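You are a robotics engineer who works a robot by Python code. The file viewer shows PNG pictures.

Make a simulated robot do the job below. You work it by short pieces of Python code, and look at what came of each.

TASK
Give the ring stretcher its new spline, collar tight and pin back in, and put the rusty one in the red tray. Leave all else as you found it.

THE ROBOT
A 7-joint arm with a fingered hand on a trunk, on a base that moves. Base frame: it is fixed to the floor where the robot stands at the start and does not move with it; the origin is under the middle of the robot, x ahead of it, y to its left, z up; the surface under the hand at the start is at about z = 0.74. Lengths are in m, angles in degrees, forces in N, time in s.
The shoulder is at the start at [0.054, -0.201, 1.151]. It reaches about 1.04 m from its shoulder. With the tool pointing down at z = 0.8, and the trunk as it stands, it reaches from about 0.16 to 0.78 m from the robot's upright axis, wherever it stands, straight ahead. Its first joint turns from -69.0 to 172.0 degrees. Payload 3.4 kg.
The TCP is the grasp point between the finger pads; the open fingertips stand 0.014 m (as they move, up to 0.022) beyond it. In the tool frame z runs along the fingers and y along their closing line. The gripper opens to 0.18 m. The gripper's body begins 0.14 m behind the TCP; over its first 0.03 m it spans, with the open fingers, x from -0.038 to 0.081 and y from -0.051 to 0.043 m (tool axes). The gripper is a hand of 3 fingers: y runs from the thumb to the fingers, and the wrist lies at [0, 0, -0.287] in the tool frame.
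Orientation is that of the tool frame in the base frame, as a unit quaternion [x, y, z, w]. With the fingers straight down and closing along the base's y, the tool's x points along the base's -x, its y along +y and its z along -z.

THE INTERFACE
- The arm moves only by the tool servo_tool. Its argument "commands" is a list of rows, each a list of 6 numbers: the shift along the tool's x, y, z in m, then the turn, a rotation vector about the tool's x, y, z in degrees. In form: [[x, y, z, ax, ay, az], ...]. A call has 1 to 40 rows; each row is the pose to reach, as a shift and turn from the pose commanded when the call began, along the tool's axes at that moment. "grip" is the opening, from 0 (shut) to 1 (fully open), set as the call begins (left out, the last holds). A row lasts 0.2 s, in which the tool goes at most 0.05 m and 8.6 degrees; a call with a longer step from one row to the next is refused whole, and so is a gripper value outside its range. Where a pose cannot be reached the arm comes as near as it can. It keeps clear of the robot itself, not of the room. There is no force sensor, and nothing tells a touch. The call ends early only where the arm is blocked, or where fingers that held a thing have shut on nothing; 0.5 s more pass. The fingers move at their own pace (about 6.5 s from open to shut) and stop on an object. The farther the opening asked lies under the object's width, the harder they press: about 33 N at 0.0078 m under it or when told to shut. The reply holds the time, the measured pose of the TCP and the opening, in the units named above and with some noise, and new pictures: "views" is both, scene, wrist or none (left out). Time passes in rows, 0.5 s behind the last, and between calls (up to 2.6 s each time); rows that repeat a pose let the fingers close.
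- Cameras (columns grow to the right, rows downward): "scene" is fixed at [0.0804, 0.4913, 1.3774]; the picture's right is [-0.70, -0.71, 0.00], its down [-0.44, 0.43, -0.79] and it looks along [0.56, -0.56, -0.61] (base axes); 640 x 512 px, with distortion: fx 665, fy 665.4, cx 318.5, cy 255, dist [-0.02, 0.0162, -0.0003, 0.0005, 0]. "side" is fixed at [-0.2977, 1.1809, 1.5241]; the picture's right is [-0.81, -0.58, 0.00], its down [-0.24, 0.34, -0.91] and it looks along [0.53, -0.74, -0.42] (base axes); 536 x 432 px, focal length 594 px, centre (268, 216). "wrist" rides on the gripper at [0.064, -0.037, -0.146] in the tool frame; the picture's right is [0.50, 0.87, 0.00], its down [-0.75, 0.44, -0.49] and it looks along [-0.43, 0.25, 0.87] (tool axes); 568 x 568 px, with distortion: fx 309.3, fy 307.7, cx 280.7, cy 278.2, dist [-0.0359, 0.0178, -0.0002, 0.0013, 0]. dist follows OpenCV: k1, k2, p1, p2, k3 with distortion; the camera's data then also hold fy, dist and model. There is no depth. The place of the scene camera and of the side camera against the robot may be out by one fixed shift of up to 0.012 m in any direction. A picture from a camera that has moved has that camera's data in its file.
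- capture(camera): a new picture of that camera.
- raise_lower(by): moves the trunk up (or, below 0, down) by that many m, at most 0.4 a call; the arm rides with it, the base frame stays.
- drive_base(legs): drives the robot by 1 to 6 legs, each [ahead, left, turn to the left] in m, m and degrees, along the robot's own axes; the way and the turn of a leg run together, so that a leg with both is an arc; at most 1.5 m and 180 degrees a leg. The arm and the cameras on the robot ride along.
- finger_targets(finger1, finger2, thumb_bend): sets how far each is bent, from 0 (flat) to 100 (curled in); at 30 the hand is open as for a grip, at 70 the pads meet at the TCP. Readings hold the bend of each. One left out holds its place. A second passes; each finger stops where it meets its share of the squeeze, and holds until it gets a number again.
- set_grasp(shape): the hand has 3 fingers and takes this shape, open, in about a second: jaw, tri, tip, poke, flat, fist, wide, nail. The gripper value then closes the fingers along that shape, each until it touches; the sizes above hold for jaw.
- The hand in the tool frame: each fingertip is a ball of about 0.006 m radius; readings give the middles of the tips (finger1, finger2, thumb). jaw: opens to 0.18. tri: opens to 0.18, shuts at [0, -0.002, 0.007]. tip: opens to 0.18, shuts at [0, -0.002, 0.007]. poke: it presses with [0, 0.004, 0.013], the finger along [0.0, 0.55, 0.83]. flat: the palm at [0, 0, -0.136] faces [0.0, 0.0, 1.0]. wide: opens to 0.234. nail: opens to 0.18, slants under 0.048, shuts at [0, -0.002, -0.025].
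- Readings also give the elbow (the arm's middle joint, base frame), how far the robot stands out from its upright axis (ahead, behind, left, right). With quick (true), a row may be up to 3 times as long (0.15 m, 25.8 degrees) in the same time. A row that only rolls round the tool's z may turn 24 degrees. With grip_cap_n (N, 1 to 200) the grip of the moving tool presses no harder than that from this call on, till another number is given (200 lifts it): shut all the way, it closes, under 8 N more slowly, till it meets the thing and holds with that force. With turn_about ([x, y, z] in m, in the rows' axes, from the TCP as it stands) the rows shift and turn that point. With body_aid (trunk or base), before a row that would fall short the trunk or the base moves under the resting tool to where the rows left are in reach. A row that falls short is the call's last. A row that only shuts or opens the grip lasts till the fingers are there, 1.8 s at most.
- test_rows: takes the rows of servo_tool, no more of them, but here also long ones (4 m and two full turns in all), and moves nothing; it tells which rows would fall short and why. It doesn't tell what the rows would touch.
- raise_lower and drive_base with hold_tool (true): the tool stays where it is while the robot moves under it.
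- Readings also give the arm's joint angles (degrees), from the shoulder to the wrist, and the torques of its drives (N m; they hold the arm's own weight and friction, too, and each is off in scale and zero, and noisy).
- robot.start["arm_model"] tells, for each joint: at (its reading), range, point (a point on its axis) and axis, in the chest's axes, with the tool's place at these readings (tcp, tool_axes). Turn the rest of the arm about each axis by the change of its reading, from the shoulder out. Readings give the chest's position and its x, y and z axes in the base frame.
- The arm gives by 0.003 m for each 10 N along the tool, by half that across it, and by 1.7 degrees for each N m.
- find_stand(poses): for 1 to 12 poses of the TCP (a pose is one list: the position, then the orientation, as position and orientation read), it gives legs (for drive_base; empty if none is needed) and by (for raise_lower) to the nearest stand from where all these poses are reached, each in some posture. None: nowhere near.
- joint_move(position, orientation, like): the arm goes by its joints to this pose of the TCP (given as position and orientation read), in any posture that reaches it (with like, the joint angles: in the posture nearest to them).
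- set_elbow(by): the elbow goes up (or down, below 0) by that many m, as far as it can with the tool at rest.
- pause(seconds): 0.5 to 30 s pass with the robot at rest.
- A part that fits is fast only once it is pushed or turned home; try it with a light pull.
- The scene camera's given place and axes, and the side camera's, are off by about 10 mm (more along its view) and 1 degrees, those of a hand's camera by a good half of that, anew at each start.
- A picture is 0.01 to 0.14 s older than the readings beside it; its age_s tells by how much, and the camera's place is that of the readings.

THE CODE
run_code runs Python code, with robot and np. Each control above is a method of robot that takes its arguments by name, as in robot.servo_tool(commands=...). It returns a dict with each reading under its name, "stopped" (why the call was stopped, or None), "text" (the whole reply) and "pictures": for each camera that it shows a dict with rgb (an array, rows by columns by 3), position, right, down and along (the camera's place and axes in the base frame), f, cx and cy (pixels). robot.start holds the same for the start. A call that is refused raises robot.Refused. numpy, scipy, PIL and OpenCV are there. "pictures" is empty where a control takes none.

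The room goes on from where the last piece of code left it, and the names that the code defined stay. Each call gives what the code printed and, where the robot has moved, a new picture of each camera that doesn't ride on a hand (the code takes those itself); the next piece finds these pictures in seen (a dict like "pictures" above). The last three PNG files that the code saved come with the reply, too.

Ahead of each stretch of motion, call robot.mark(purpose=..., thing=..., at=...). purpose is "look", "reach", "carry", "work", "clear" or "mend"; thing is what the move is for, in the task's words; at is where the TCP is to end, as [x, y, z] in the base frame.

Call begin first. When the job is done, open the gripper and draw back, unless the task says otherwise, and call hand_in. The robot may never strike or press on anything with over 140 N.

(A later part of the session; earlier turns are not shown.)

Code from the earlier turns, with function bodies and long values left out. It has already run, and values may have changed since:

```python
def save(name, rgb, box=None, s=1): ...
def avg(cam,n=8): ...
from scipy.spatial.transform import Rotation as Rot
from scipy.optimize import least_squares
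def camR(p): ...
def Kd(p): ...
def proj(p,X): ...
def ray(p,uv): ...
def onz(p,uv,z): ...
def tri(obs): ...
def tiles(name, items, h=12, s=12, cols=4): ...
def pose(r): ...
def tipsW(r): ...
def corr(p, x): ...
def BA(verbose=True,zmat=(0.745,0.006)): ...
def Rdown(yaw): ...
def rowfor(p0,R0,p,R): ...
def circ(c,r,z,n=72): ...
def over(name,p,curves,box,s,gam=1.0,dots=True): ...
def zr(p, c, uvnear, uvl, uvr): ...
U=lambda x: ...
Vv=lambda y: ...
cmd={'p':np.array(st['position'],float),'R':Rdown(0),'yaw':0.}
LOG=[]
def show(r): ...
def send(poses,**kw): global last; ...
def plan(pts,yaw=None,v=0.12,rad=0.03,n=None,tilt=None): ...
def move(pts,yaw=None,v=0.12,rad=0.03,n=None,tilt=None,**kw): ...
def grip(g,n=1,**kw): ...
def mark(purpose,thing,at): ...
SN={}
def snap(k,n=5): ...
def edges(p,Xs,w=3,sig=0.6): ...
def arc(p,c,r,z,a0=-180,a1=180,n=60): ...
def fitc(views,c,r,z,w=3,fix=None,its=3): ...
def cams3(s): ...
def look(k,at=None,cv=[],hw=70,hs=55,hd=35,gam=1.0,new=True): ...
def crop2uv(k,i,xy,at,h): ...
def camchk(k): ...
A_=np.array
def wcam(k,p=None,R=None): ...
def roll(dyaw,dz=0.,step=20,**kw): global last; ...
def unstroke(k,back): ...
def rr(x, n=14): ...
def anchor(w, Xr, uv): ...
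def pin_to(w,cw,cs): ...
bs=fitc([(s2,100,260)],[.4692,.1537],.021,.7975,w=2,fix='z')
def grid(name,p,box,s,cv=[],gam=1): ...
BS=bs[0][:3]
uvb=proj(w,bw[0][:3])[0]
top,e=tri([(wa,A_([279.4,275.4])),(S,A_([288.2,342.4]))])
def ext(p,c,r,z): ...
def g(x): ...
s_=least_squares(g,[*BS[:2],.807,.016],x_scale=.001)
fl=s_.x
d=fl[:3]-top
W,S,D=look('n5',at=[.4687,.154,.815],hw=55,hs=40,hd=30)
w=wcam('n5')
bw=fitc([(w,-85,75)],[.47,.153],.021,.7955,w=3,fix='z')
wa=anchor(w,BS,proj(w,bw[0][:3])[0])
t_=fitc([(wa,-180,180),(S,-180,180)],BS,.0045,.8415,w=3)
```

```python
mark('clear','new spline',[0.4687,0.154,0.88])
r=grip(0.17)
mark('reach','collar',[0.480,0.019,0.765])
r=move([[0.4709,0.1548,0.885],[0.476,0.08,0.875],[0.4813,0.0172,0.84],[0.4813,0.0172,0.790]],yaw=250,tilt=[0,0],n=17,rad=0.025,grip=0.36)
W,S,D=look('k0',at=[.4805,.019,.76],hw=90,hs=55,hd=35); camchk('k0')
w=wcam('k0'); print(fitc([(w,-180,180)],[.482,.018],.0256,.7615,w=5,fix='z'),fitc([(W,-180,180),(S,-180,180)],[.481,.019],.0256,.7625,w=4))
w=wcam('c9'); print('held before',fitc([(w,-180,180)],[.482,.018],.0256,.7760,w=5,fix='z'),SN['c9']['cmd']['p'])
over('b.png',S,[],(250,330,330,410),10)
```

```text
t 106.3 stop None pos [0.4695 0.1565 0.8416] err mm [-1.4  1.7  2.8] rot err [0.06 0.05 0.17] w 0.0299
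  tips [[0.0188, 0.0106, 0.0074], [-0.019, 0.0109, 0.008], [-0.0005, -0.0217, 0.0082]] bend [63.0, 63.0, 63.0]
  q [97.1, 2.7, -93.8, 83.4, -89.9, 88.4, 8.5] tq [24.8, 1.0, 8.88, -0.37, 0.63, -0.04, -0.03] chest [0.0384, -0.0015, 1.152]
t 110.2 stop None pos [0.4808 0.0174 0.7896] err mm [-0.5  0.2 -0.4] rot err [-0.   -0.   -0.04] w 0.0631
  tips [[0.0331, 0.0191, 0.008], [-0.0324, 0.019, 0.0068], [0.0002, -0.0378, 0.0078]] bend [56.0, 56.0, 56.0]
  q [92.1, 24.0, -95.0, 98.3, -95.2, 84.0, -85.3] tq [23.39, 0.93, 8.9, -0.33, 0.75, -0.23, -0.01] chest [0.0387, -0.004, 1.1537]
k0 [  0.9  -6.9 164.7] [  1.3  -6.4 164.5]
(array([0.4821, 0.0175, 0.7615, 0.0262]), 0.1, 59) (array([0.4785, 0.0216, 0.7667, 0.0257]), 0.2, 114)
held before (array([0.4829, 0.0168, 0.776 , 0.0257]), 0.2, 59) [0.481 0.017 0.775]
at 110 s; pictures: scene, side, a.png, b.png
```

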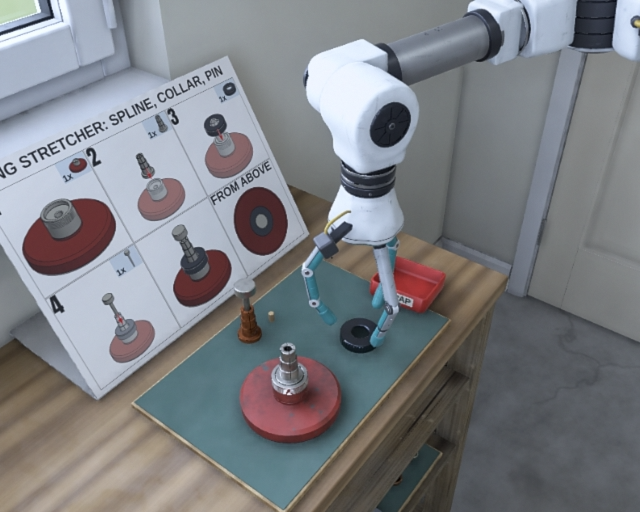

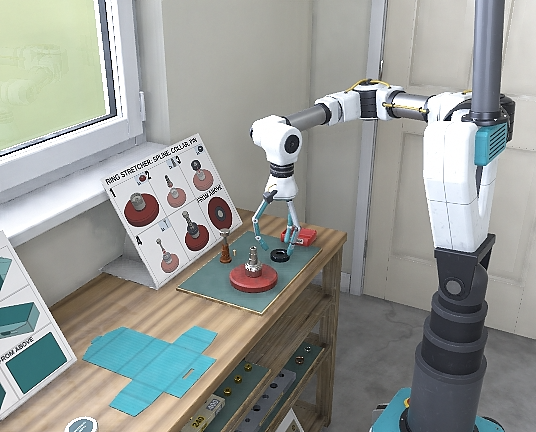

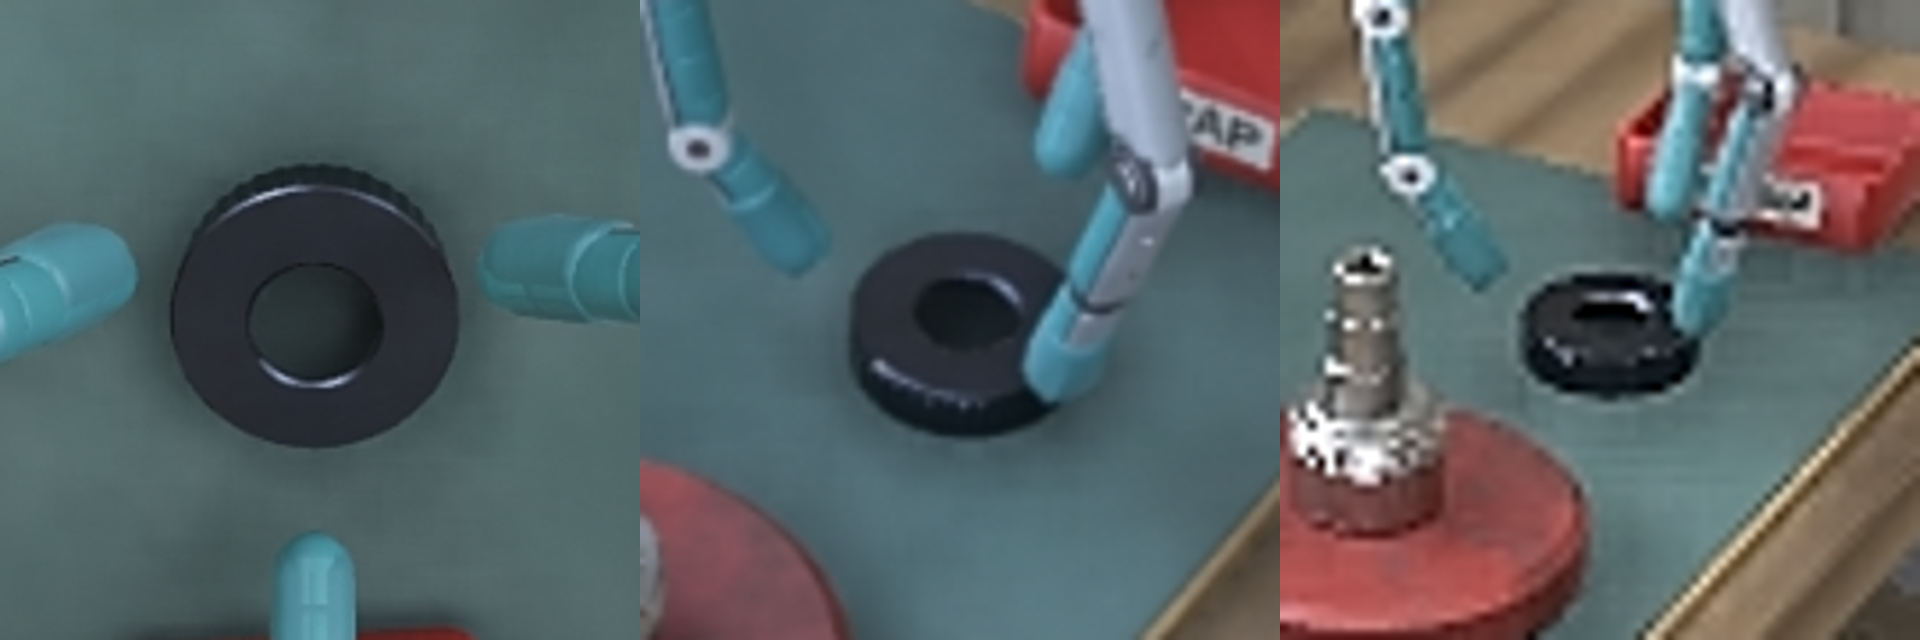

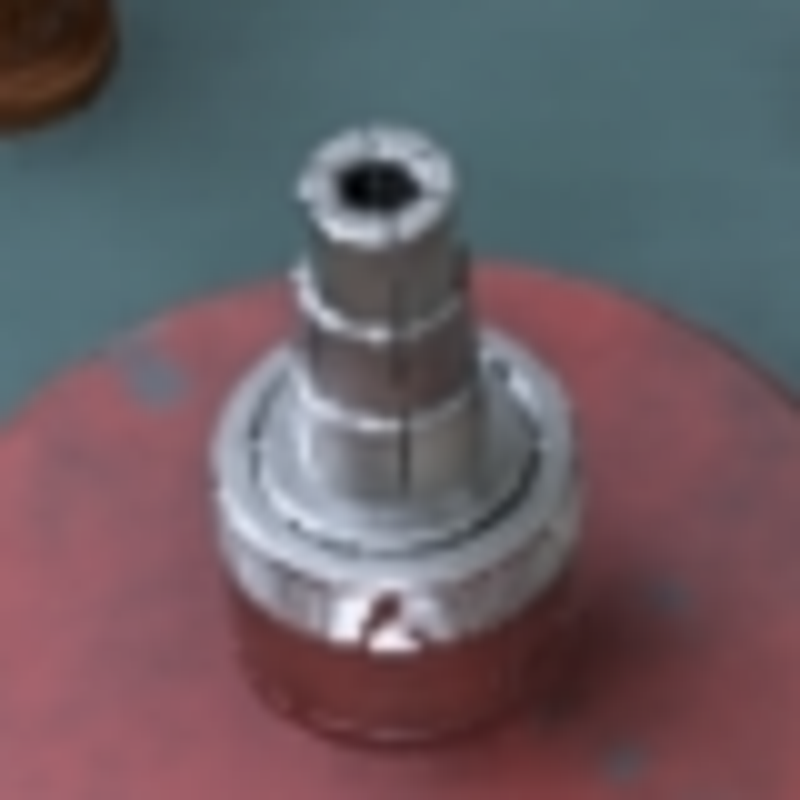

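```python
r=move([[0.4805,0.0186,0.778],[0.4805,0.0186,0.7642]],n=4,grip=0.335)
snap('k1')
r=grip(0.0,grip_cap_n=20)
W,S,D=look('k2',at=[.4805,.019,.76],hw=90,hs=55,hd=35); camchk('k2')
for k in ('k1','k2'): print(fitc([(wcam(k),-180,180)],[.482,.018],.0257,.764,w=5,fix='r'))
```

```text
t 111.5 stop None pos [0.4812 0.0205 0.7654] err mm [0.7 1.9 1.2] rot err [-0.   -0.    0.05] w 0.0593
  tips [[0.0311, 0.018, 0.0067], [-0.0319, 0.0181, 0.0073], [-0.0003, -0.036, 0.0076]] bend [57.0, 57.0, 57.0]
  q [90.1, 23.4, -96.2, 97.3, -97.2, 82.3, -85.3] tq [23.3, 0.66, 9.05, 0.46, 0.55, -0.25, 0.01] chest [0.0387, -0.0041, 1.1537]
t 112.8 stop None pos [0.4808 0.0205 0.7652] err mm [0.3 1.9 1. ] rot err [-0.   -0.   -0.04] w 0.0462
  tips [[0.0255, 0.0157, 0.0063], [-0.0269, 0.0161, 0.0073], [-0.0002, -0.0253, 0.0052]] bend [60.0, 59.0, 61.0]
  q [90.1, 23.4, -96.2, 97.4, -97.2, 82.3, -85.3] tq [24.14, 0.58, 9.07, -0.09, 0.42, -0.19, -0.01] chest [0.0386, -0.004, 1.1537]
k2 [  1.   -6.9 161.3] [  0.4  -5.8 163.1]
(array([0.4815, 0.018 , 0.7646, 0.0257]), 0.1, 59)
(array([0.4832, 0.0171, 0.7649, 0.0257]), 0.2, 57)
at 113 s; pictures: scene, side, a.png
```

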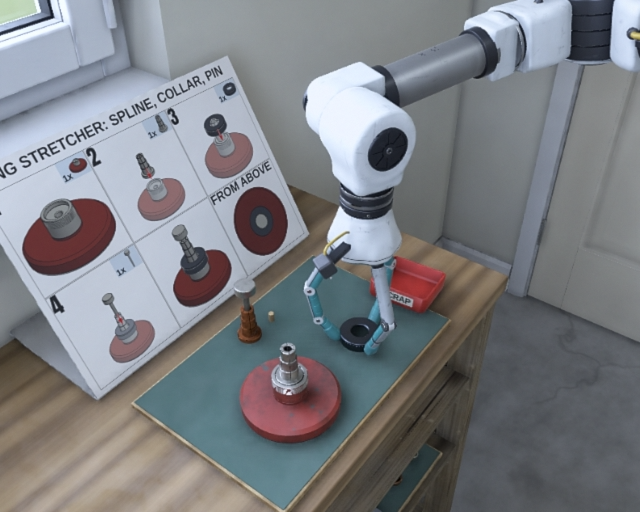

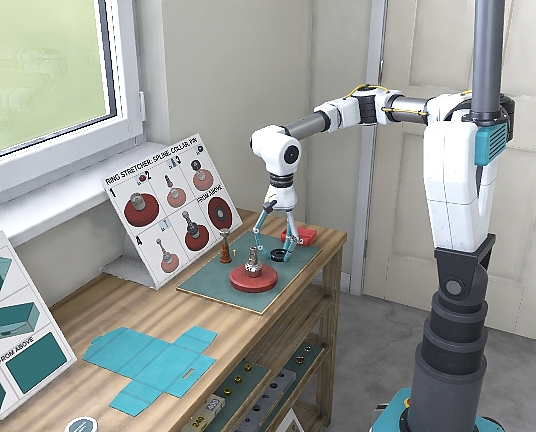

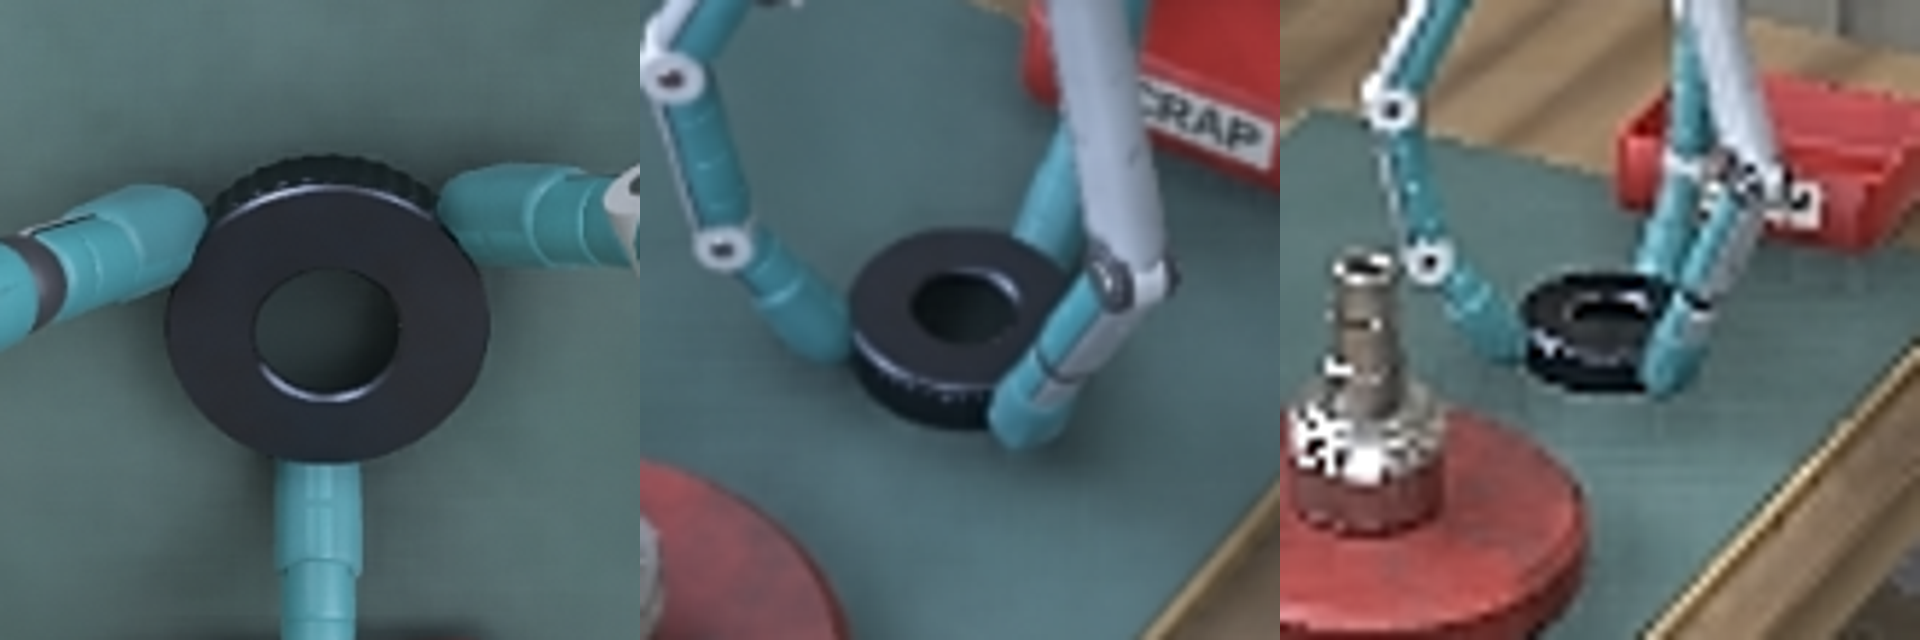

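```python
mark('carry','collar',[0.4687,0.154,0.808])
r=move([[0.4805,0.0186,0.83],[0.475,0.08,0.880],[0.4698,0.1510,0.880],[0.4698,0.1510,0.861]],yaw=336,n=17,rad=0.03)
W,S,D=look('k3',at=[.4687,.154,.845],hw=80,hs=55,hd=35); camchk('k3')
def fit3(items,x0,w=3,its=3):
    # x: centre, tilt (2), then radii; items: (pic, radius index, height along the axis, a0, a1)
    x=np.array(x0,float)
    def pts(x,i,h,a): return x[:3]+Rot.from_rotvec([x[3],x[4],0]).apply(np.stack([x[5+i]*np.cos(a),x[5+i]*np.sin(a),np.full(len(a),h)],1))
    for it in range(its):
        E=[]
        for p,i,h,a0,a1 in items:
            a=arc(p,x,0,0,a0,a1,max(10,int(abs(a1-a0)/4))); e,n,ok,g=edges(p,pts(x,i,h,a),w if it==0 else 1.5); E.append((p,i,h,a[ok],e[ok],n[ok]))
        s=least_squares(lambda x:np.r_[np.concatenate([((proj(p,pts(x,i,h,a))-e)*n).sum(1) for p,i,h,a,e,n in E if len(a)]),(x[5]-x0[5])*3000],x,loss='soft_l1',f_scale=.3,x_scale=.001); x=s.x
    return x,[pts(x,i,h,np.linspace(0,2*np.pi,60)) for p,i,h,_,_ in items],np.median(abs(s.fun))
for k in ('c5','c7','c9','k1','k2','k3'):
    w=wcam(k); c0=SN[k]['cmd']['p']; f=fitc([(w,-140,140)],c0,.0257,c0[2],w=7,fix='r')[0]
    x,cv,m=fit3([(w,0,0,-140,140)] if k in('c5','c7') else [(w,0,0,-180,180)],[*f[:3],0,0,.0257],w=2)
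    print(k,((f[:3]-c0)*1000).round(1),((x[:3]-c0)*1000).round(1),np.degrees(x[3:5]).round(1),m)
over('b.png',w,cv[:1],(220,195,345,325),8,gam=.7); over('c.png',S,[],(250,305,330,410),9,gam=.7)
```

```text
t 116.6 stop None pos [0.4699 0.152  0.8634] err mm [0.1 1.  2.4] rot err [ 0.11 -0.02 -0.24] w 0.0464
  tips [[0.0255, 0.0157, 0.0063], [-0.0264, 0.0172, 0.0067], [-0.0002, -0.0253, 0.0052]] bend [60.0, 59.0, 60.0]
  q [97.7, 5.0, -91.2, 85.7, -89.0, 88.9, -165.2] tq [24.37, 1.79, 9.16, -0.55, 0.64, -0.18, -0.05] chest [0.0397, -0.0012, 1.1518]
k3 [ -2.3  -6.4 164.2] [ -3.3  -7.8 166.2]
c5 [ 1.7  1.3 -1.1] [ 1.6  1.3 -1. ] [-0.6 -0. ] 0.020617160117736403
c7 [ 1.1  1.  -1.7] [ 1.2  1.  -2. ] [-0.3 -0.8] 0.10090446361738376
c9 [1.8 0.  1.5] [1.9 0.2 1.8] [0.9 1.4] 0.09434232135258012
k1 [ 1.  -0.6  0.5] [ 1.1 -0.6  0.5] [0.2 0.4] 0.08379296753169542
k2 [ 2.7 -1.5  0.8] [ 2.7 -1.2  1.4] [0.9 0.9] 0.099871429870548
k3 [ 3.7  3.2 -2.2] [ 3.5  3.3 -1.9] [-1.6  0.6] 0.10215972161742137
at 117 s; pictures: scene, side, a.png, b.png, c.png
```

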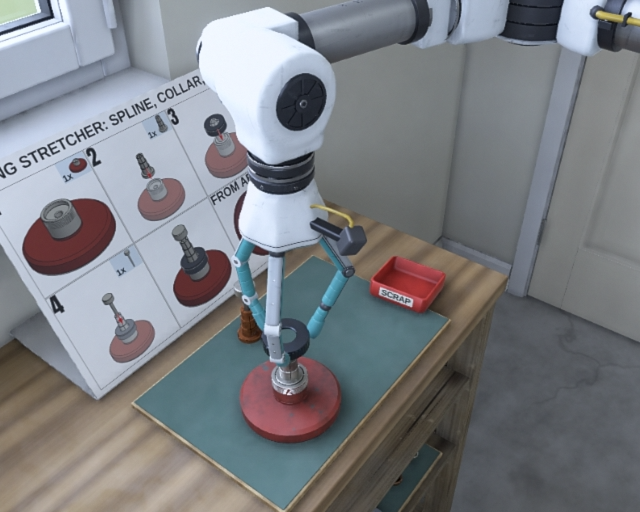

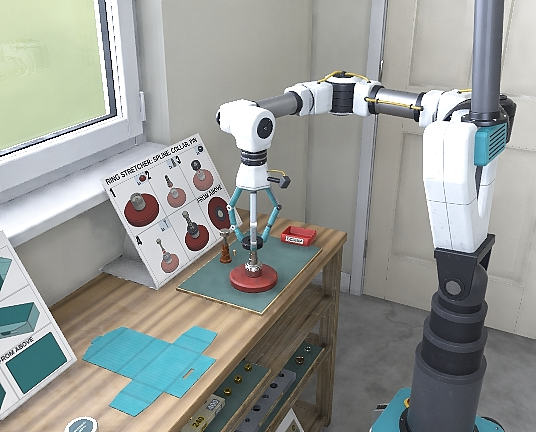

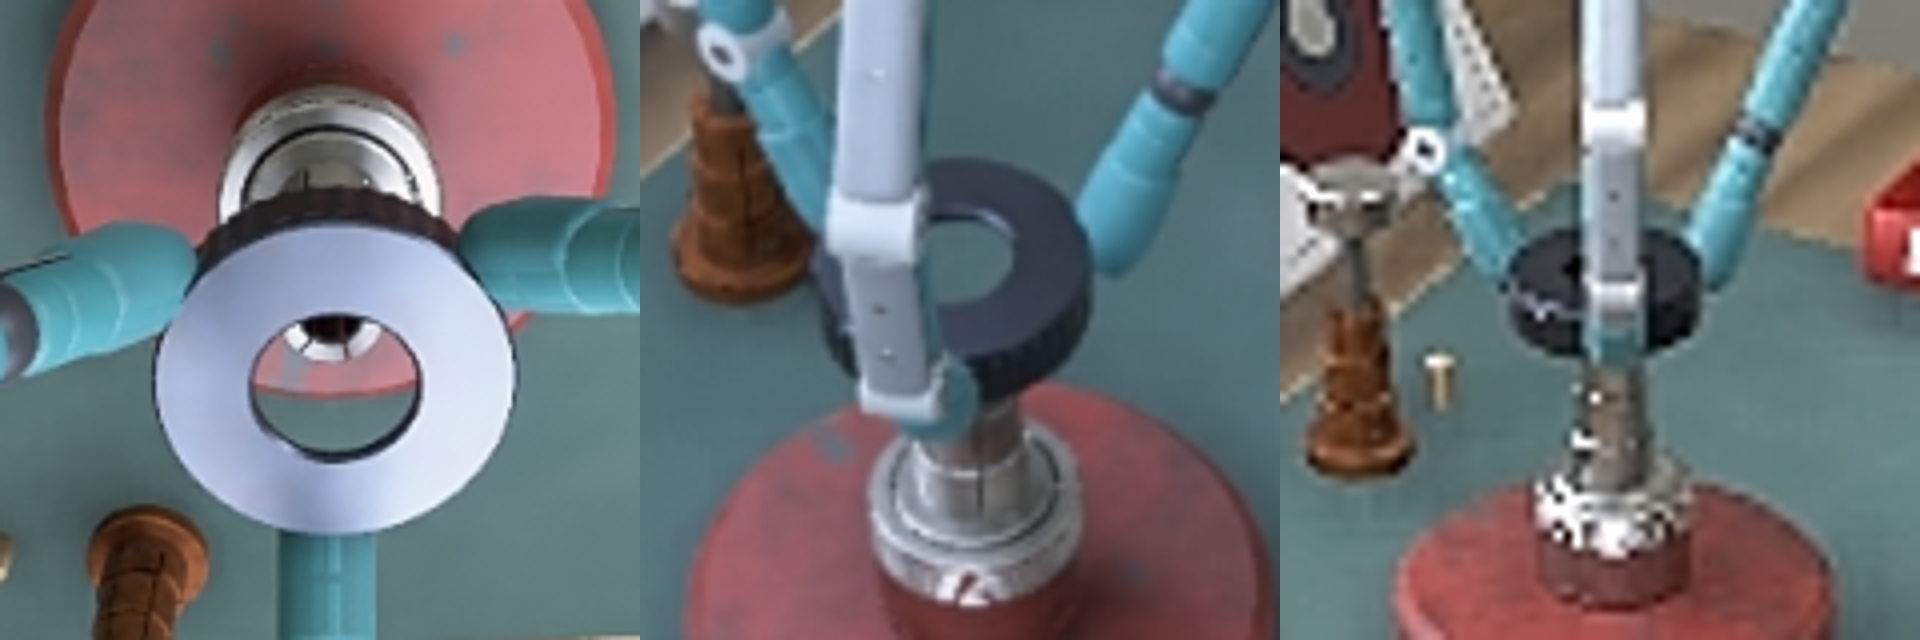

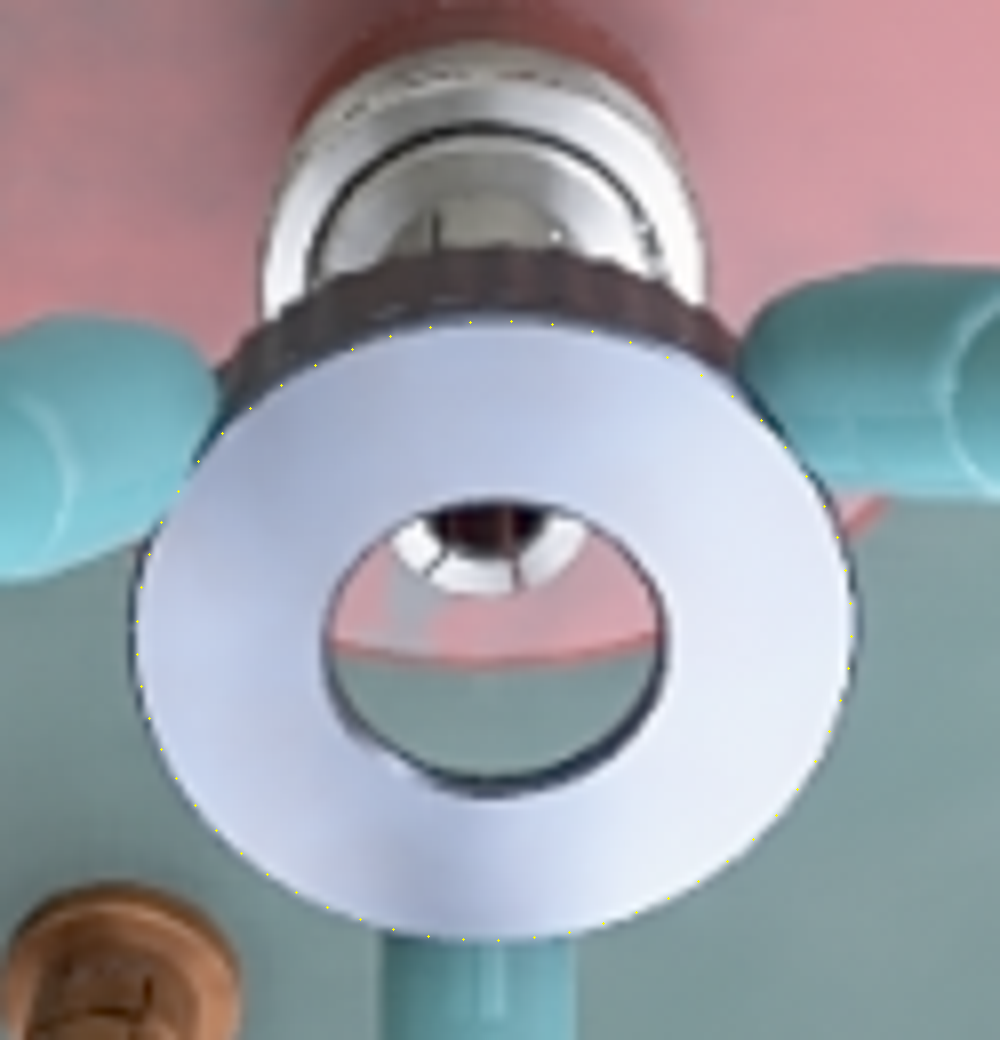

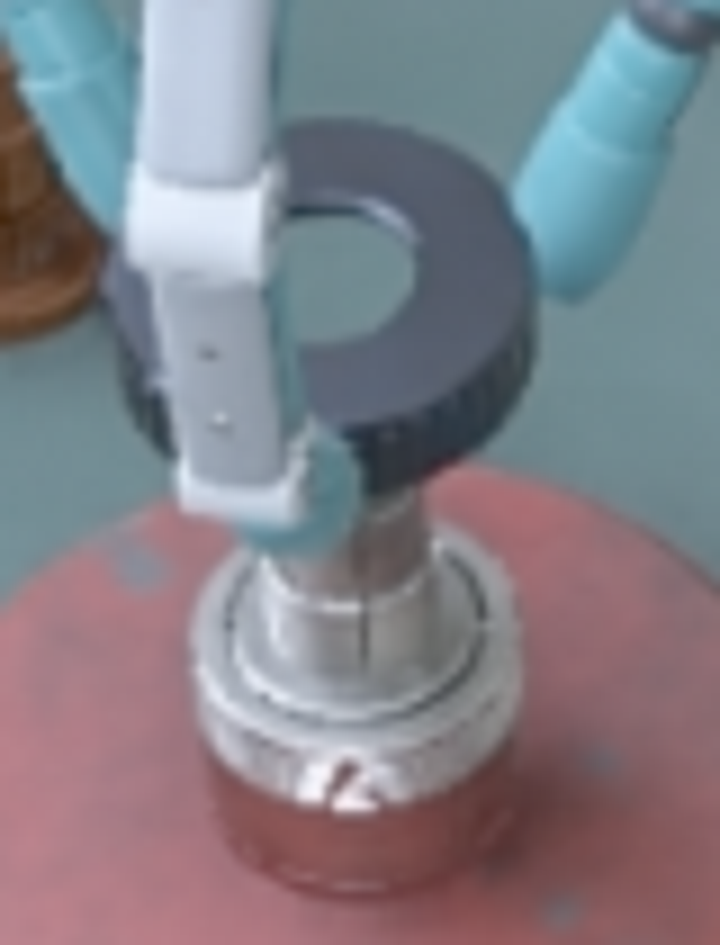

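```python
bw=fitc([(w,-80,80)],[.471,.1535],.0207,.7960,w=3,fix='z'); wa=anchor(w,BS,proj(w,bw[0][:3])[0]); print(bw,(wa['position']-w['position'])*1000)
tp=fitc([(wa,115,245)],BS,.0085,.8413,w=3,fix='zr'); print('top',(tp[0][:3]-BS)*1000)
x,cv,m=fit3([(wa,0,0,-180,180),(S,1,0,10,200)],[.471,.1545,.863,0,0,.0252,.0258],w=3); print((x[:3]-BS)*1000,np.degrees(x[3:5]),x[5:],m)
# same fit where the collar sat on the thread
w7=wcam('c7'); s7=cams3(SN['c7'])[1]; b7=fitc([(w7,-180,180)],[.4713,.1535],.0045,.8425,w=6,fix='z'); print(b7)
w7=anchor(w7,[BS[0],BS[1],.8415],proj(w7,b7[0][:3])[0])
x7,_,m=fit3([(w7,0,0,-140,140),(s7,1,0,10,140)],[BS[0],BS[1],.807,0,0,.0252,.0258],w=3); print((x7[:3]-BS)*1000,np.degrees(x7[3:5]),x7[5:],m)
over('a.png',S,cv[1:],(250,305,330,410),9,gam=.7)
```

```text
(array([0.4694, 0.1533, 0.796 , 0.0204]), 0.2, 57) [0.49420854 0.04927694 0.18801272]
top [ 0.5  0.1 43.8]
[ 3.27507186  0.86788325 63.82257002] [-1.40312968  0.65891564] [0.02536801 0.0263463 ] 0.0999937766185296
(array([0.4704, 0.1539, 0.8425, 0.0049]), 0.3, 60)
[ 0.0360495  -0.42128637  8.35614668] [-0.2012174 -1.0591175] [0.0255068  0.02602669] 0.09794256427357888
at 117 s; pictures: a.png
```

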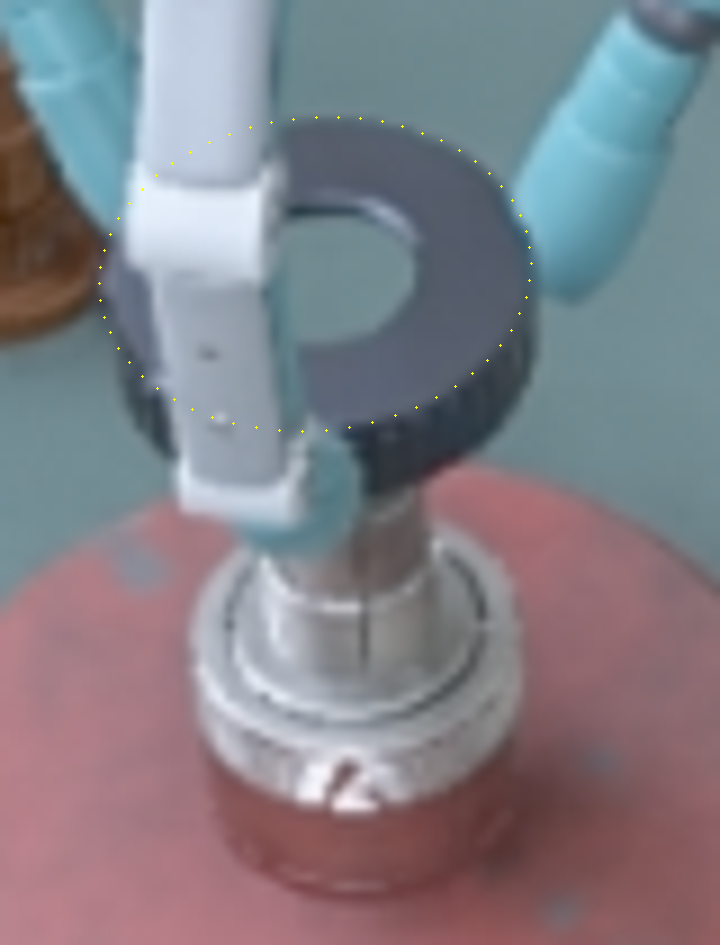

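```python
r=move([[0.4672,0.1500,0.853],[0.4672,0.1500,0.820]],n=6,rad=.004)
W,S,D=look('k4',at=[.4687,.154,.82],hw=80,hs=55,hd=35); camchk('k4')
def colfit(k,z):
    w=wcam(k); s_=cams3(SN[k])[1]
    b=fitc([(w,-180,180)],[.470,.1535],.0046,.8405,w=6,fix='z'); w=anchor(w,[BS[0],BS[1],.8415],proj(w,b[0][:3])[0])
    bb=fitc([(w,-70,70)],BS,.056,.7695,w=3,fix='z')
    x,_,m=fit3([(w,0,0,-140,140),(s_,1,0,10,140)],[BS[0],BS[1],z,0,0,.0252,.0258],w=4); print(k,b,'base',((bb[0][:3]-BS)*1000).round(1),bb[0][3],'collar',((x[:3]-BS)*1000).round(1),np.degrees(x[3:5]).round(1),x[5:].round(4),m); return x
colfit('c7',.806); colfit('c8',.8085); x=colfit('k4',.8205)
```

```text
t 118.1 stop None pos [0.4677 0.1519 0.8217] err mm [0.5 1.9 1.7] rot err [ 0.22 -0.05 -0.24] w 0.0466
  tips [[0.0255, 0.0157, 0.0063], [-0.0264, 0.0172, 0.0067], [-0.0002, -0.0253, 0.0052]] bend [60.0, 59.0, 60.0]
  q [94.6, 5.2, -93.6, 85.9, -92.0, 86.0, -165.0] tq [24.17, 1.21, 8.68, 0.0, 0.63, -0.28, -0.06] chest [0.0397, -0.0013, 1.1518]
k4 [ -0.3  -6.4 163.3] [ -2.1  -7.8 164.4]
c7 (array([0.4716, 0.154 , 0.8405, 0.0048]), 0.29, 60) base [ -0.5  -0.6 -28. ] 0.0556 collar [ 0.3 -0.4  8.3] [-0.2 -1. ] [0.0255 0.0262] 0.10322354362251944
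c8 (array([0.4713, 0.1542, 0.8405, 0.005 ]), 0.32, 60) base [ -0.2  -0.3 -28. ] 0.0555 collar [ 0.4 -0.1 11. ] [-0.8 -1.1] [0.0254 0.0262] 0.10635824618682595
k4 (array([0.4701, 0.1543, 0.8405, 0.0049]), 0.21, 60) base [ -0.8  -0.6 -28. ] 0.0555 collar [ 0.5 -1.2 21.9] [-1.4 -0.3] [0.0254 0.0257] 0.09843919936063428
at 118 s; pictures: scene, side, a.png
```

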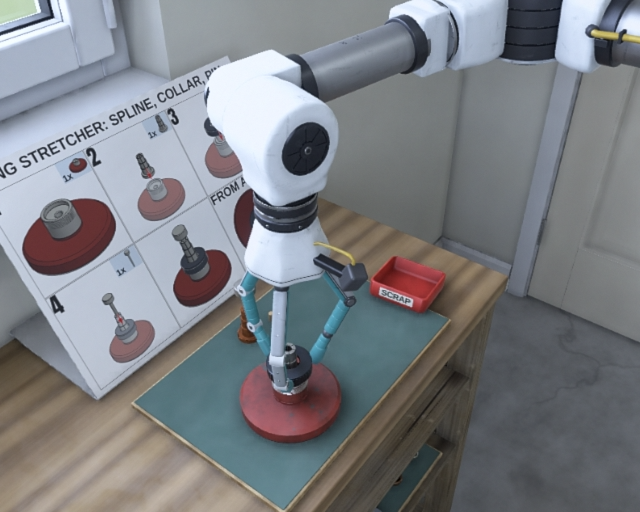

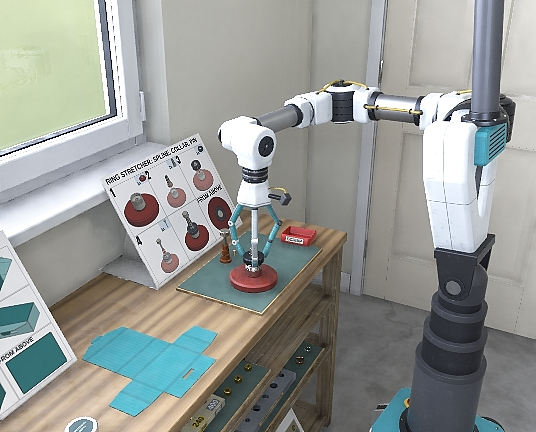

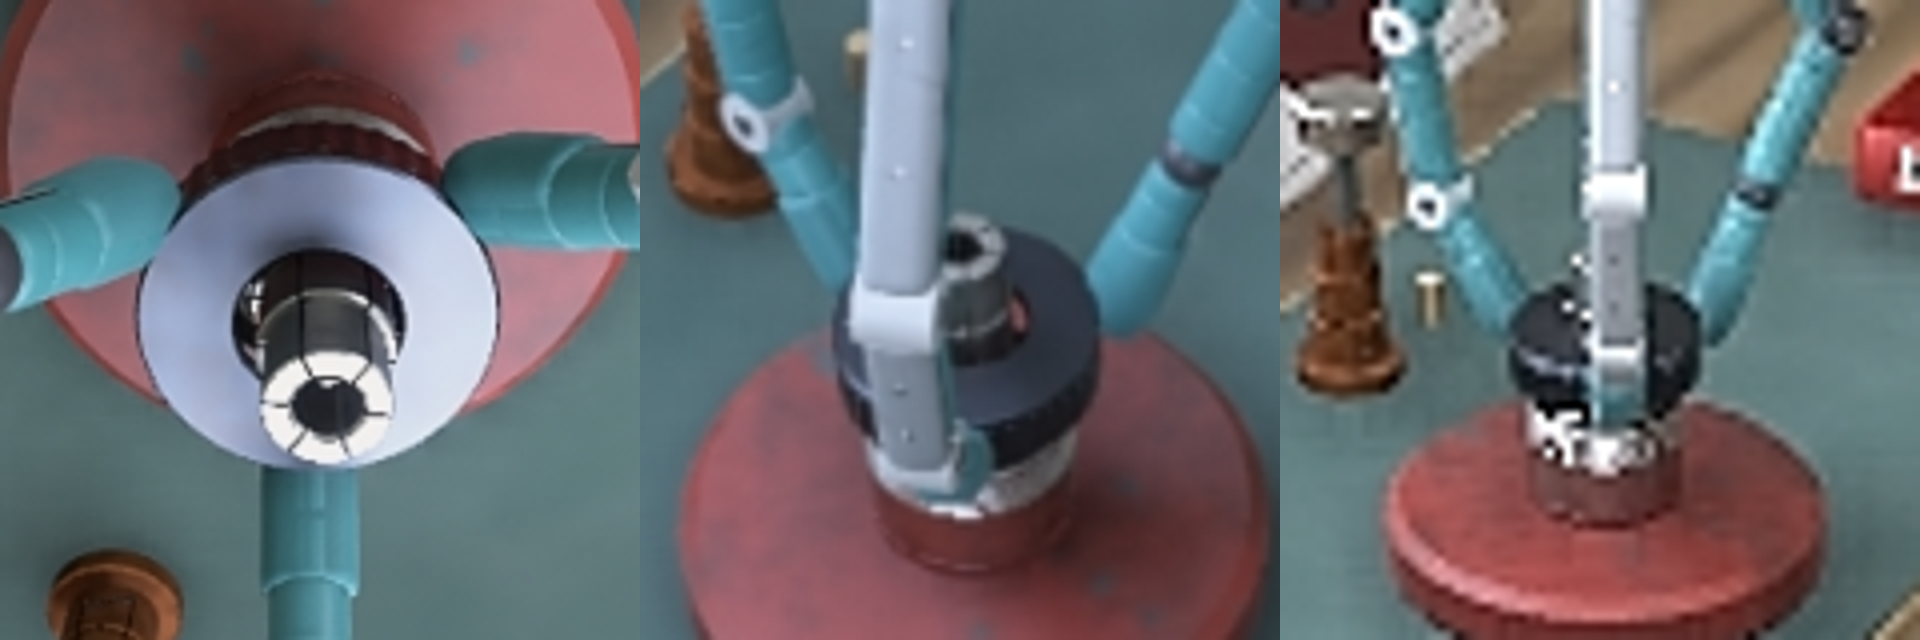

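```python
r=move([[0.4671,0.1509,0.817],[0.4671,0.1509,0.8058]],n=5,rad=.002)
W,S,D=look('k5',at=[.4687,.154,.81],hw=90,hs=55,hd=35)
x=colfit('k5',.807)
w=wcam('k5'); f=fitc([(w,-140,140)],cmd['p']+[.003,.003,0],.0254,cmd['p'][2],w=6,fix='r'); print(f, cmd['R'].inv().apply(f[0][:3]-cmd['p'])*1000)
for k in ('c1','c3','c5','c7','c8'):
    c=SN[k]['cmd']; f_=fitc([(wcam(k),-140,140)],c['p'],.0254,c['p'][2],w=7,fix='r'); print(k,(c['R'].inv().apply(f_[0][:3]-c['p'])*1000).round(1))
```

```text
t 119.3 stop None pos [0.4676 0.152  0.8088] err mm [0.5 1.1 3. ] rot err [ 0.22 -0.05 -0.24] w 0.0459
  tips [[0.0255, 0.0157, 0.0063], [-0.0268, 0.0162, 0.0068], [0.0001, -0.0266, 0.008]] bend [60.0, 59.0, 61.0]
  q [93.6, 4.9, -94.3, 85.5, -92.8, 85.1, -165.0] tq [23.89, 0.53, 8.48, 0.28, 0.53, -0.17, -0.04] chest [0.0397, -0.0013, 1.1518]
k5 (array([0.4692, 0.1538, 0.8405, 0.0047]), 0.28, 59) base [ -0.2  -0.4 -28. ] 0.0552 collar [ 0.6 -0.3  8.4] [-0.1 -1. ] [0.0253 0.0262] 0.18265335729020193
(array([0.4695, 0.1535, 0.8053, 0.0254]), 0.1, 60) [-1.13499383  3.35138613  0.5       ]
c1 [ 0.7  1.1 -1.9]
c3 [ 0.8  1.2 -1.9]
c5 [-1.   0.7 -0.7]
c7 [ 0.3  0.9 -0.1]
c8 [-0.   1.7  0.1]
at 119 s; pictures: scene, side, a.png
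```

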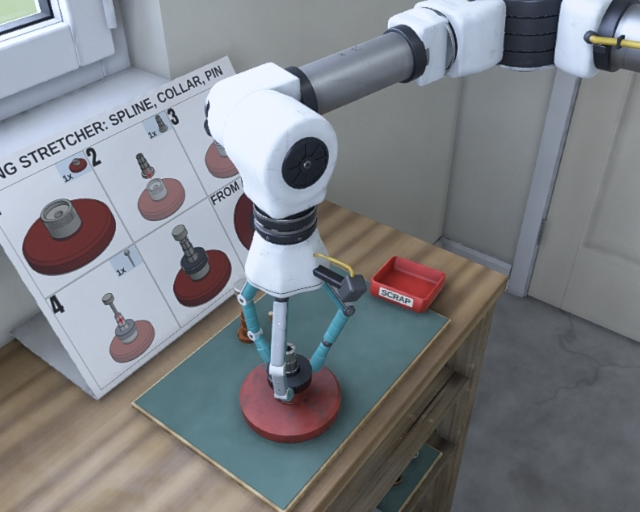

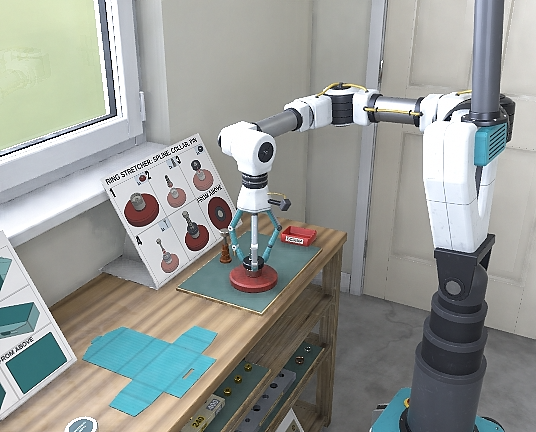

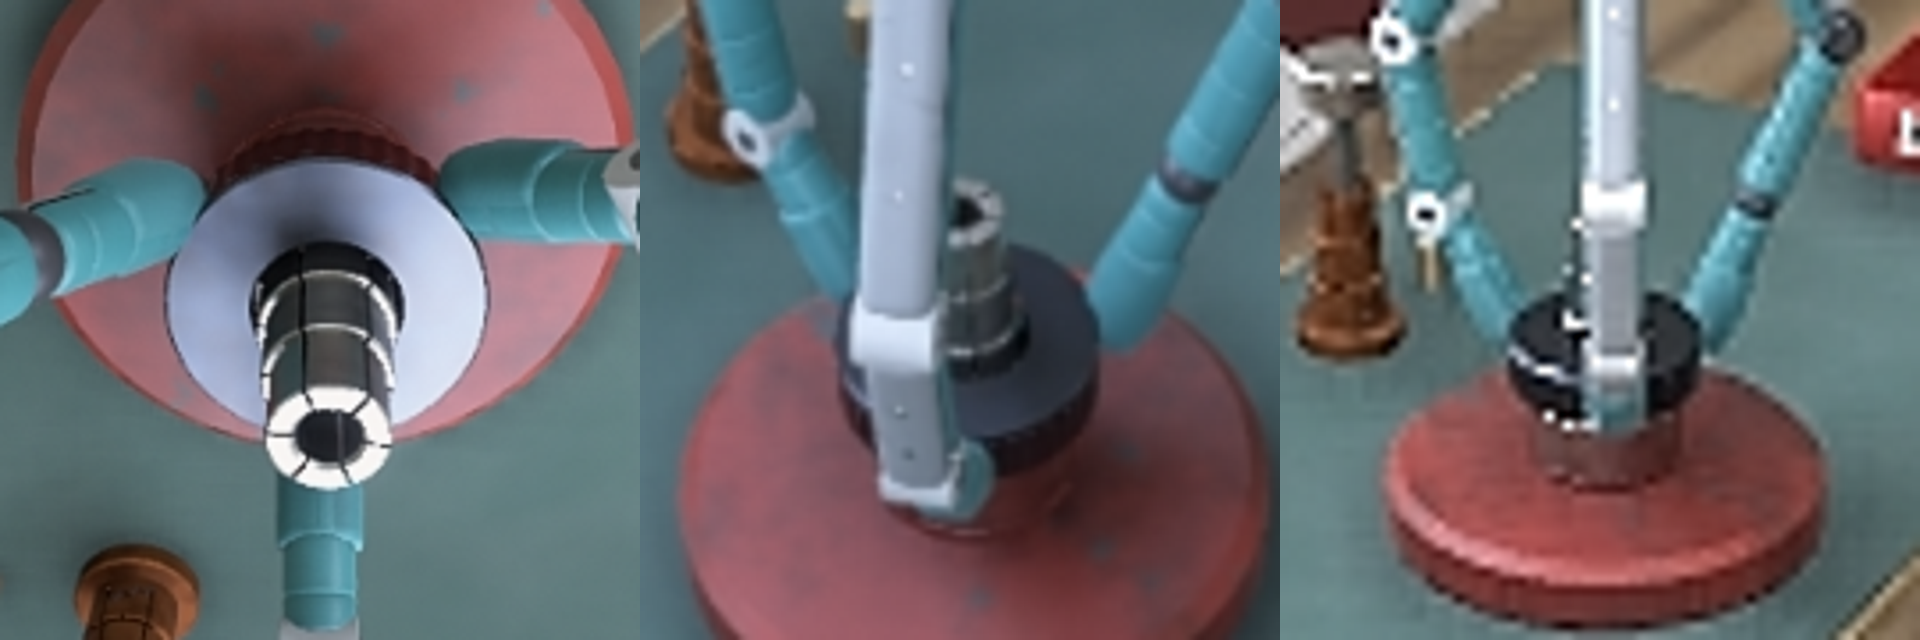

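```python
def roll_about(dyaw,dz,e,step=20):
    global last
    n=int(np.ceil(abs(dyaw)/step))+1; n=min(n,40); wts=np.ones(n); wts[0]=wts[-1]=.5; u=np.cumsum(wts)/wts.sum()
    rows=[[0,0,float(-dz*t),0,0,float(-dyaw*t)] for t in u]
    r=robot.servo_tool(commands=rows,turn_about=[float(a) for a in e])
    R1=cmd['R']*Rot.from_euler('z',-dyaw,degrees=True)
    cmd['p']=cmd['p']+cmd['R'].apply(A_(e)+[0,0,-dz])-R1.apply(e); cmd['R']=R1; cmd['yaw']+=dyaw
    last=r; LOG.append((dict(cmd),{k:v for k,v in r.items() if k!='pictures'})); show(r); return r
mark('work','collar',[0.4687,0.154,0.804])
try: r=roll_about(-330,-0.002,[-0.0009,0.003,0])
except robot.Refused as e:
    print('refused',e); r=roll_about(-330,-0.002,[-0.0009,0.003,0],step=8.5)
W,S,D=look('k6',at=[.4687,.154,.81],hw=90,hs=55,hd=35); print(cmd['p'])
def colz(k):
    s_=cams3(SN[k])[1]
    a=fitc([(s_,-85,-5)],[.4687,.1535],.0258,.7915,fix='xyr')[0][2]
    w=wcam(k); c=SN[k]['cmd']['p']
    f=fitc([(w,-140,140)],c,.0254,c[2],w=8,fix='r')[0]; b=fitc([(w,-180,180)],f,.0046,f[2]+.037,w=6,fix='xy')[0]
    print(k,'collar underside z',a,'spline top over collar',round((b[2]-f[2])*1000,1),b[3])
for k in ('c1','c5','k6'): colz(k)
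```

```text
t 123.5 stop None pos [0.4667 0.1519 0.8061] err mm [-1.9  1.7  2.3] rot err [ 0.11  0.12 -0.38] w 0.0471
  tips [[0.0248, 0.0143, 0.006], [-0.0273, 0.0166, 0.0055], [-0.0001, -0.0255, 0.0052]] bend [60.0, 59.0, 60.0]
  q [87.2, 5.0, -86.6, 85.1, -99.5, 91.7, 164.1] tq [21.64, -1.02, 7.36, 1.12, 0.85, 0.06, 0.06] chest [0.0393, -0.0015, 1.1516]
[0.46856092 0.15019693 0.8038    ]
c1 collar underside z 0.7896 spline top over collar 39.6 0.005
c5 collar underside z 0.7908 spline top over collar 37.1 0.0043
k6 collar underside z 0.7921 spline top over collar 36.8 0.0049
at 124 s; pictures: scene, side, a.png
```

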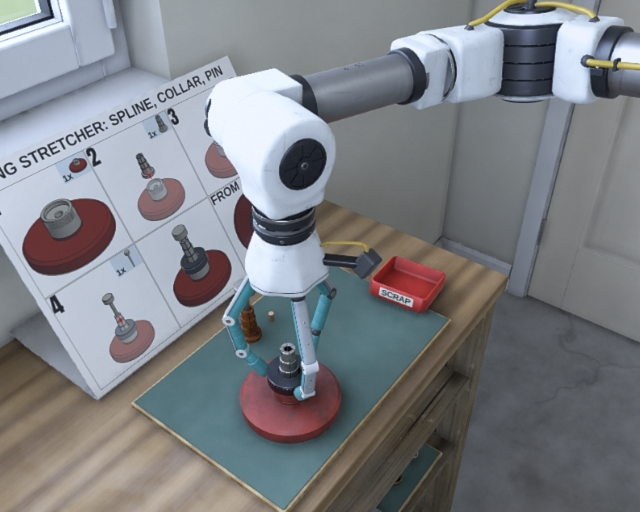

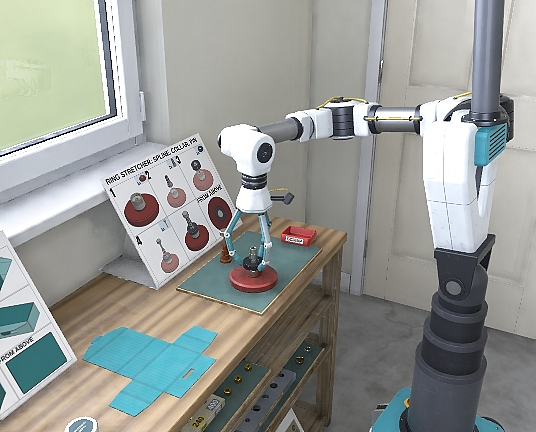

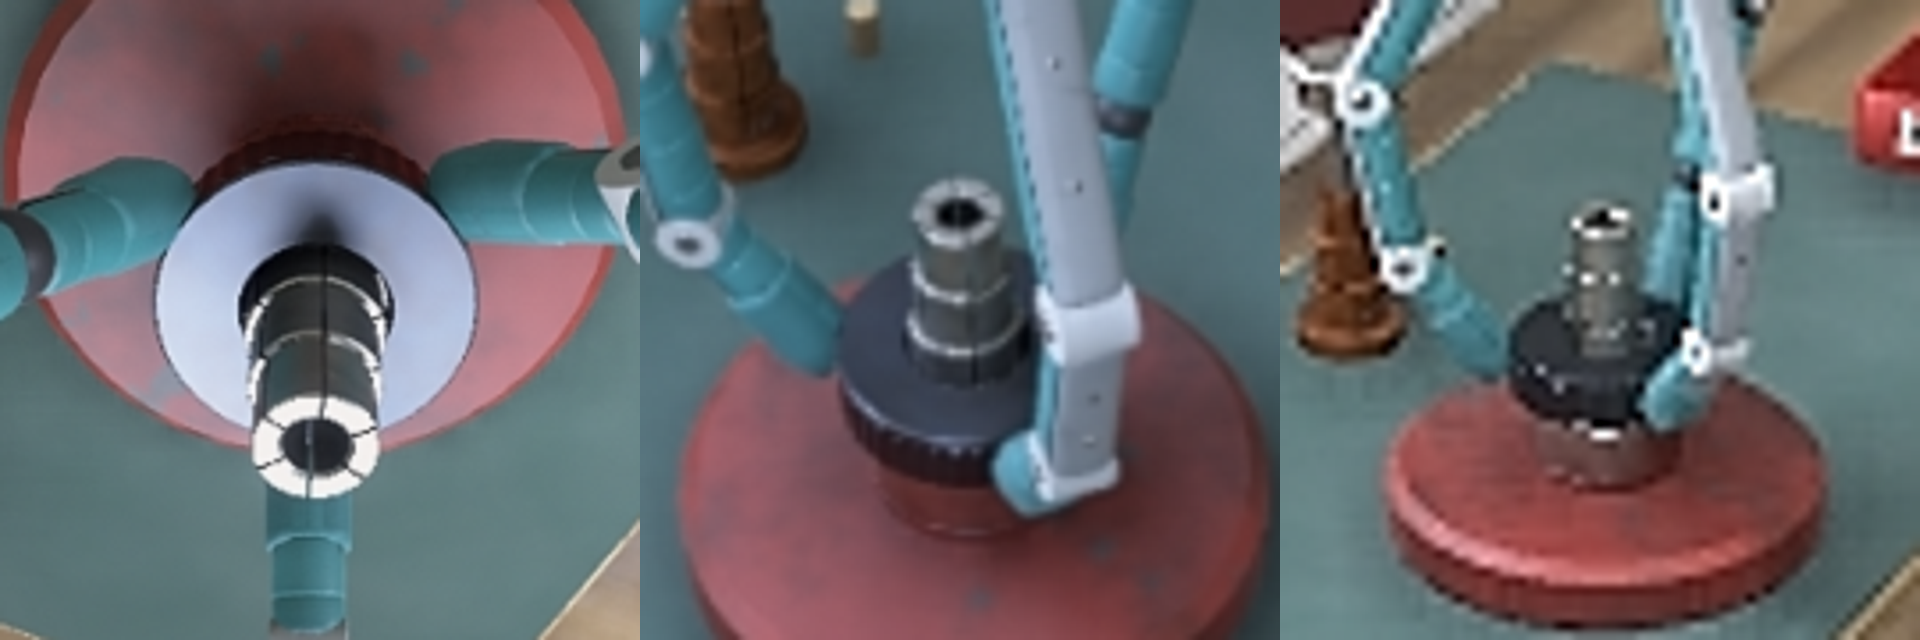

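```python
r=grip(0.345)
r=roll_about(330,0.0002,[0,0,0],step=22) if False else None
# wind back, shifting onto the collar's axis on the way
def roll_to(dyaw,p1,step=22,**kw):
    global last
    n=int(np.ceil(abs(dyaw)/step))+1; wts=np.ones(n); wts[0]=wts[-1]=.5; u=np.cumsum(wts)/wts.sum(); d=cmd['R'].inv().apply(A_(p1)-cmd['p'])
    r=robot.servo_tool(commands=[[*map(float,d*t),0,0,float(-dyaw*t)] for t in u],**kw)
    cmd['p']=A_(p1,float); cmd['R']=cmd['R']*Rot.from_euler('z',-dyaw,degrees=True); cmd['yaw']+=dyaw
    last=r; LOG.append((dict(cmd),{k:v for k,v in r.items() if k!='pictures'})); show(r); return r
r=roll_to(330,[0.4702,0.1527,0.8036])
r=grip(0.0,grip_cap_n=20)
r=roll(-330,-0.002)
W,S,D=look('k7',at=[.4687,.154,.81],hw=90,hs=55,hd=35); colz('k7')
```

```text
t 124.7 stop None pos [0.4672 0.1523 0.8044] err mm [-1.4  2.1  0.6] rot err [ 0.11  0.12 -0.16] w 0.0634
  tips [[0.0323, 0.0197, 0.0076], [-0.0341, 0.0186, 0.007], [0.0004, -0.0372, 0.0075]] bend [56.0, 56.0, 56.0]
  q [87.1, 5.0, -86.7, 85.1, -99.5, 91.7, 163.8] tq [24.77, -0.33, 9.17, 0.66, 0.71, -0.06, -0.1] chest [0.0396, -0.0014, 1.1515]
t 128.5 stop None pos [0.469  0.154  0.8043] err mm [-1.2  1.3  0.7] rot err [ 0.38  0.15 -0.13] w 0.063
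  tips [[0.0323, 0.0197, 0.0076], [-0.0336, 0.0188, 0.0065], [0.0004, -0.0372, 0.0075]] bend [56.0, 56.0, 56.0]
  q [93.4, 4.7, -94.5, 84.7, -92.7, 84.7, -165.7] tq [24.27, 0.71, 9.14, -0.63, 0.73, -0.12, -0.03] chest [0.0397, -0.0013, 1.1515]
t 129.9 stop None pos [0.4685 0.1522 0.8046] err mm [-1.7 -0.5  1. ] rot err [ 0.06 -0.25 -0.13] w 0.0479
  tips [[0.0258, 0.0158, 0.0068], [-0.023, 0.0133, 0.0067], [0.0009, -0.0283, 0.0059]] bend [59.0, 60.0, 59.0]
  q [93.5, 4.5, -94.7, 84.7, -92.9, 84.8, -165.5] tq [24.26, 0.39, 10.01, 0.24, 0.67, -0.51, -0.05] chest [0.0397, -0.0015, 1.1515]
t 134.1 stop None pos [0.4698 0.1546 0.803 ] err mm [-0.4  1.9  1.4] rot err [ 0.12 -0.11 -0.16] w 0.0487
  tips [[0.026, 0.0144, 0.008], [-0.0255, 0.0136, 0.0071], [0.0009, -0.0283, 0.0059]] bend [59.0, 60.0, 59.0]
  q [87.2, 4.8, -87.0, 84.8, -99.8, 91.2, 163.7] tq [23.97, 0.57, 9.08, 1.21, 0.96, 0.58, 0.0] chest [0.0399, -0.0007, 1.1516]
k7 collar underside z 0.7907 spline top over collar 38.2 0.005
at 134 s; pictures: scene, side, a.png
```

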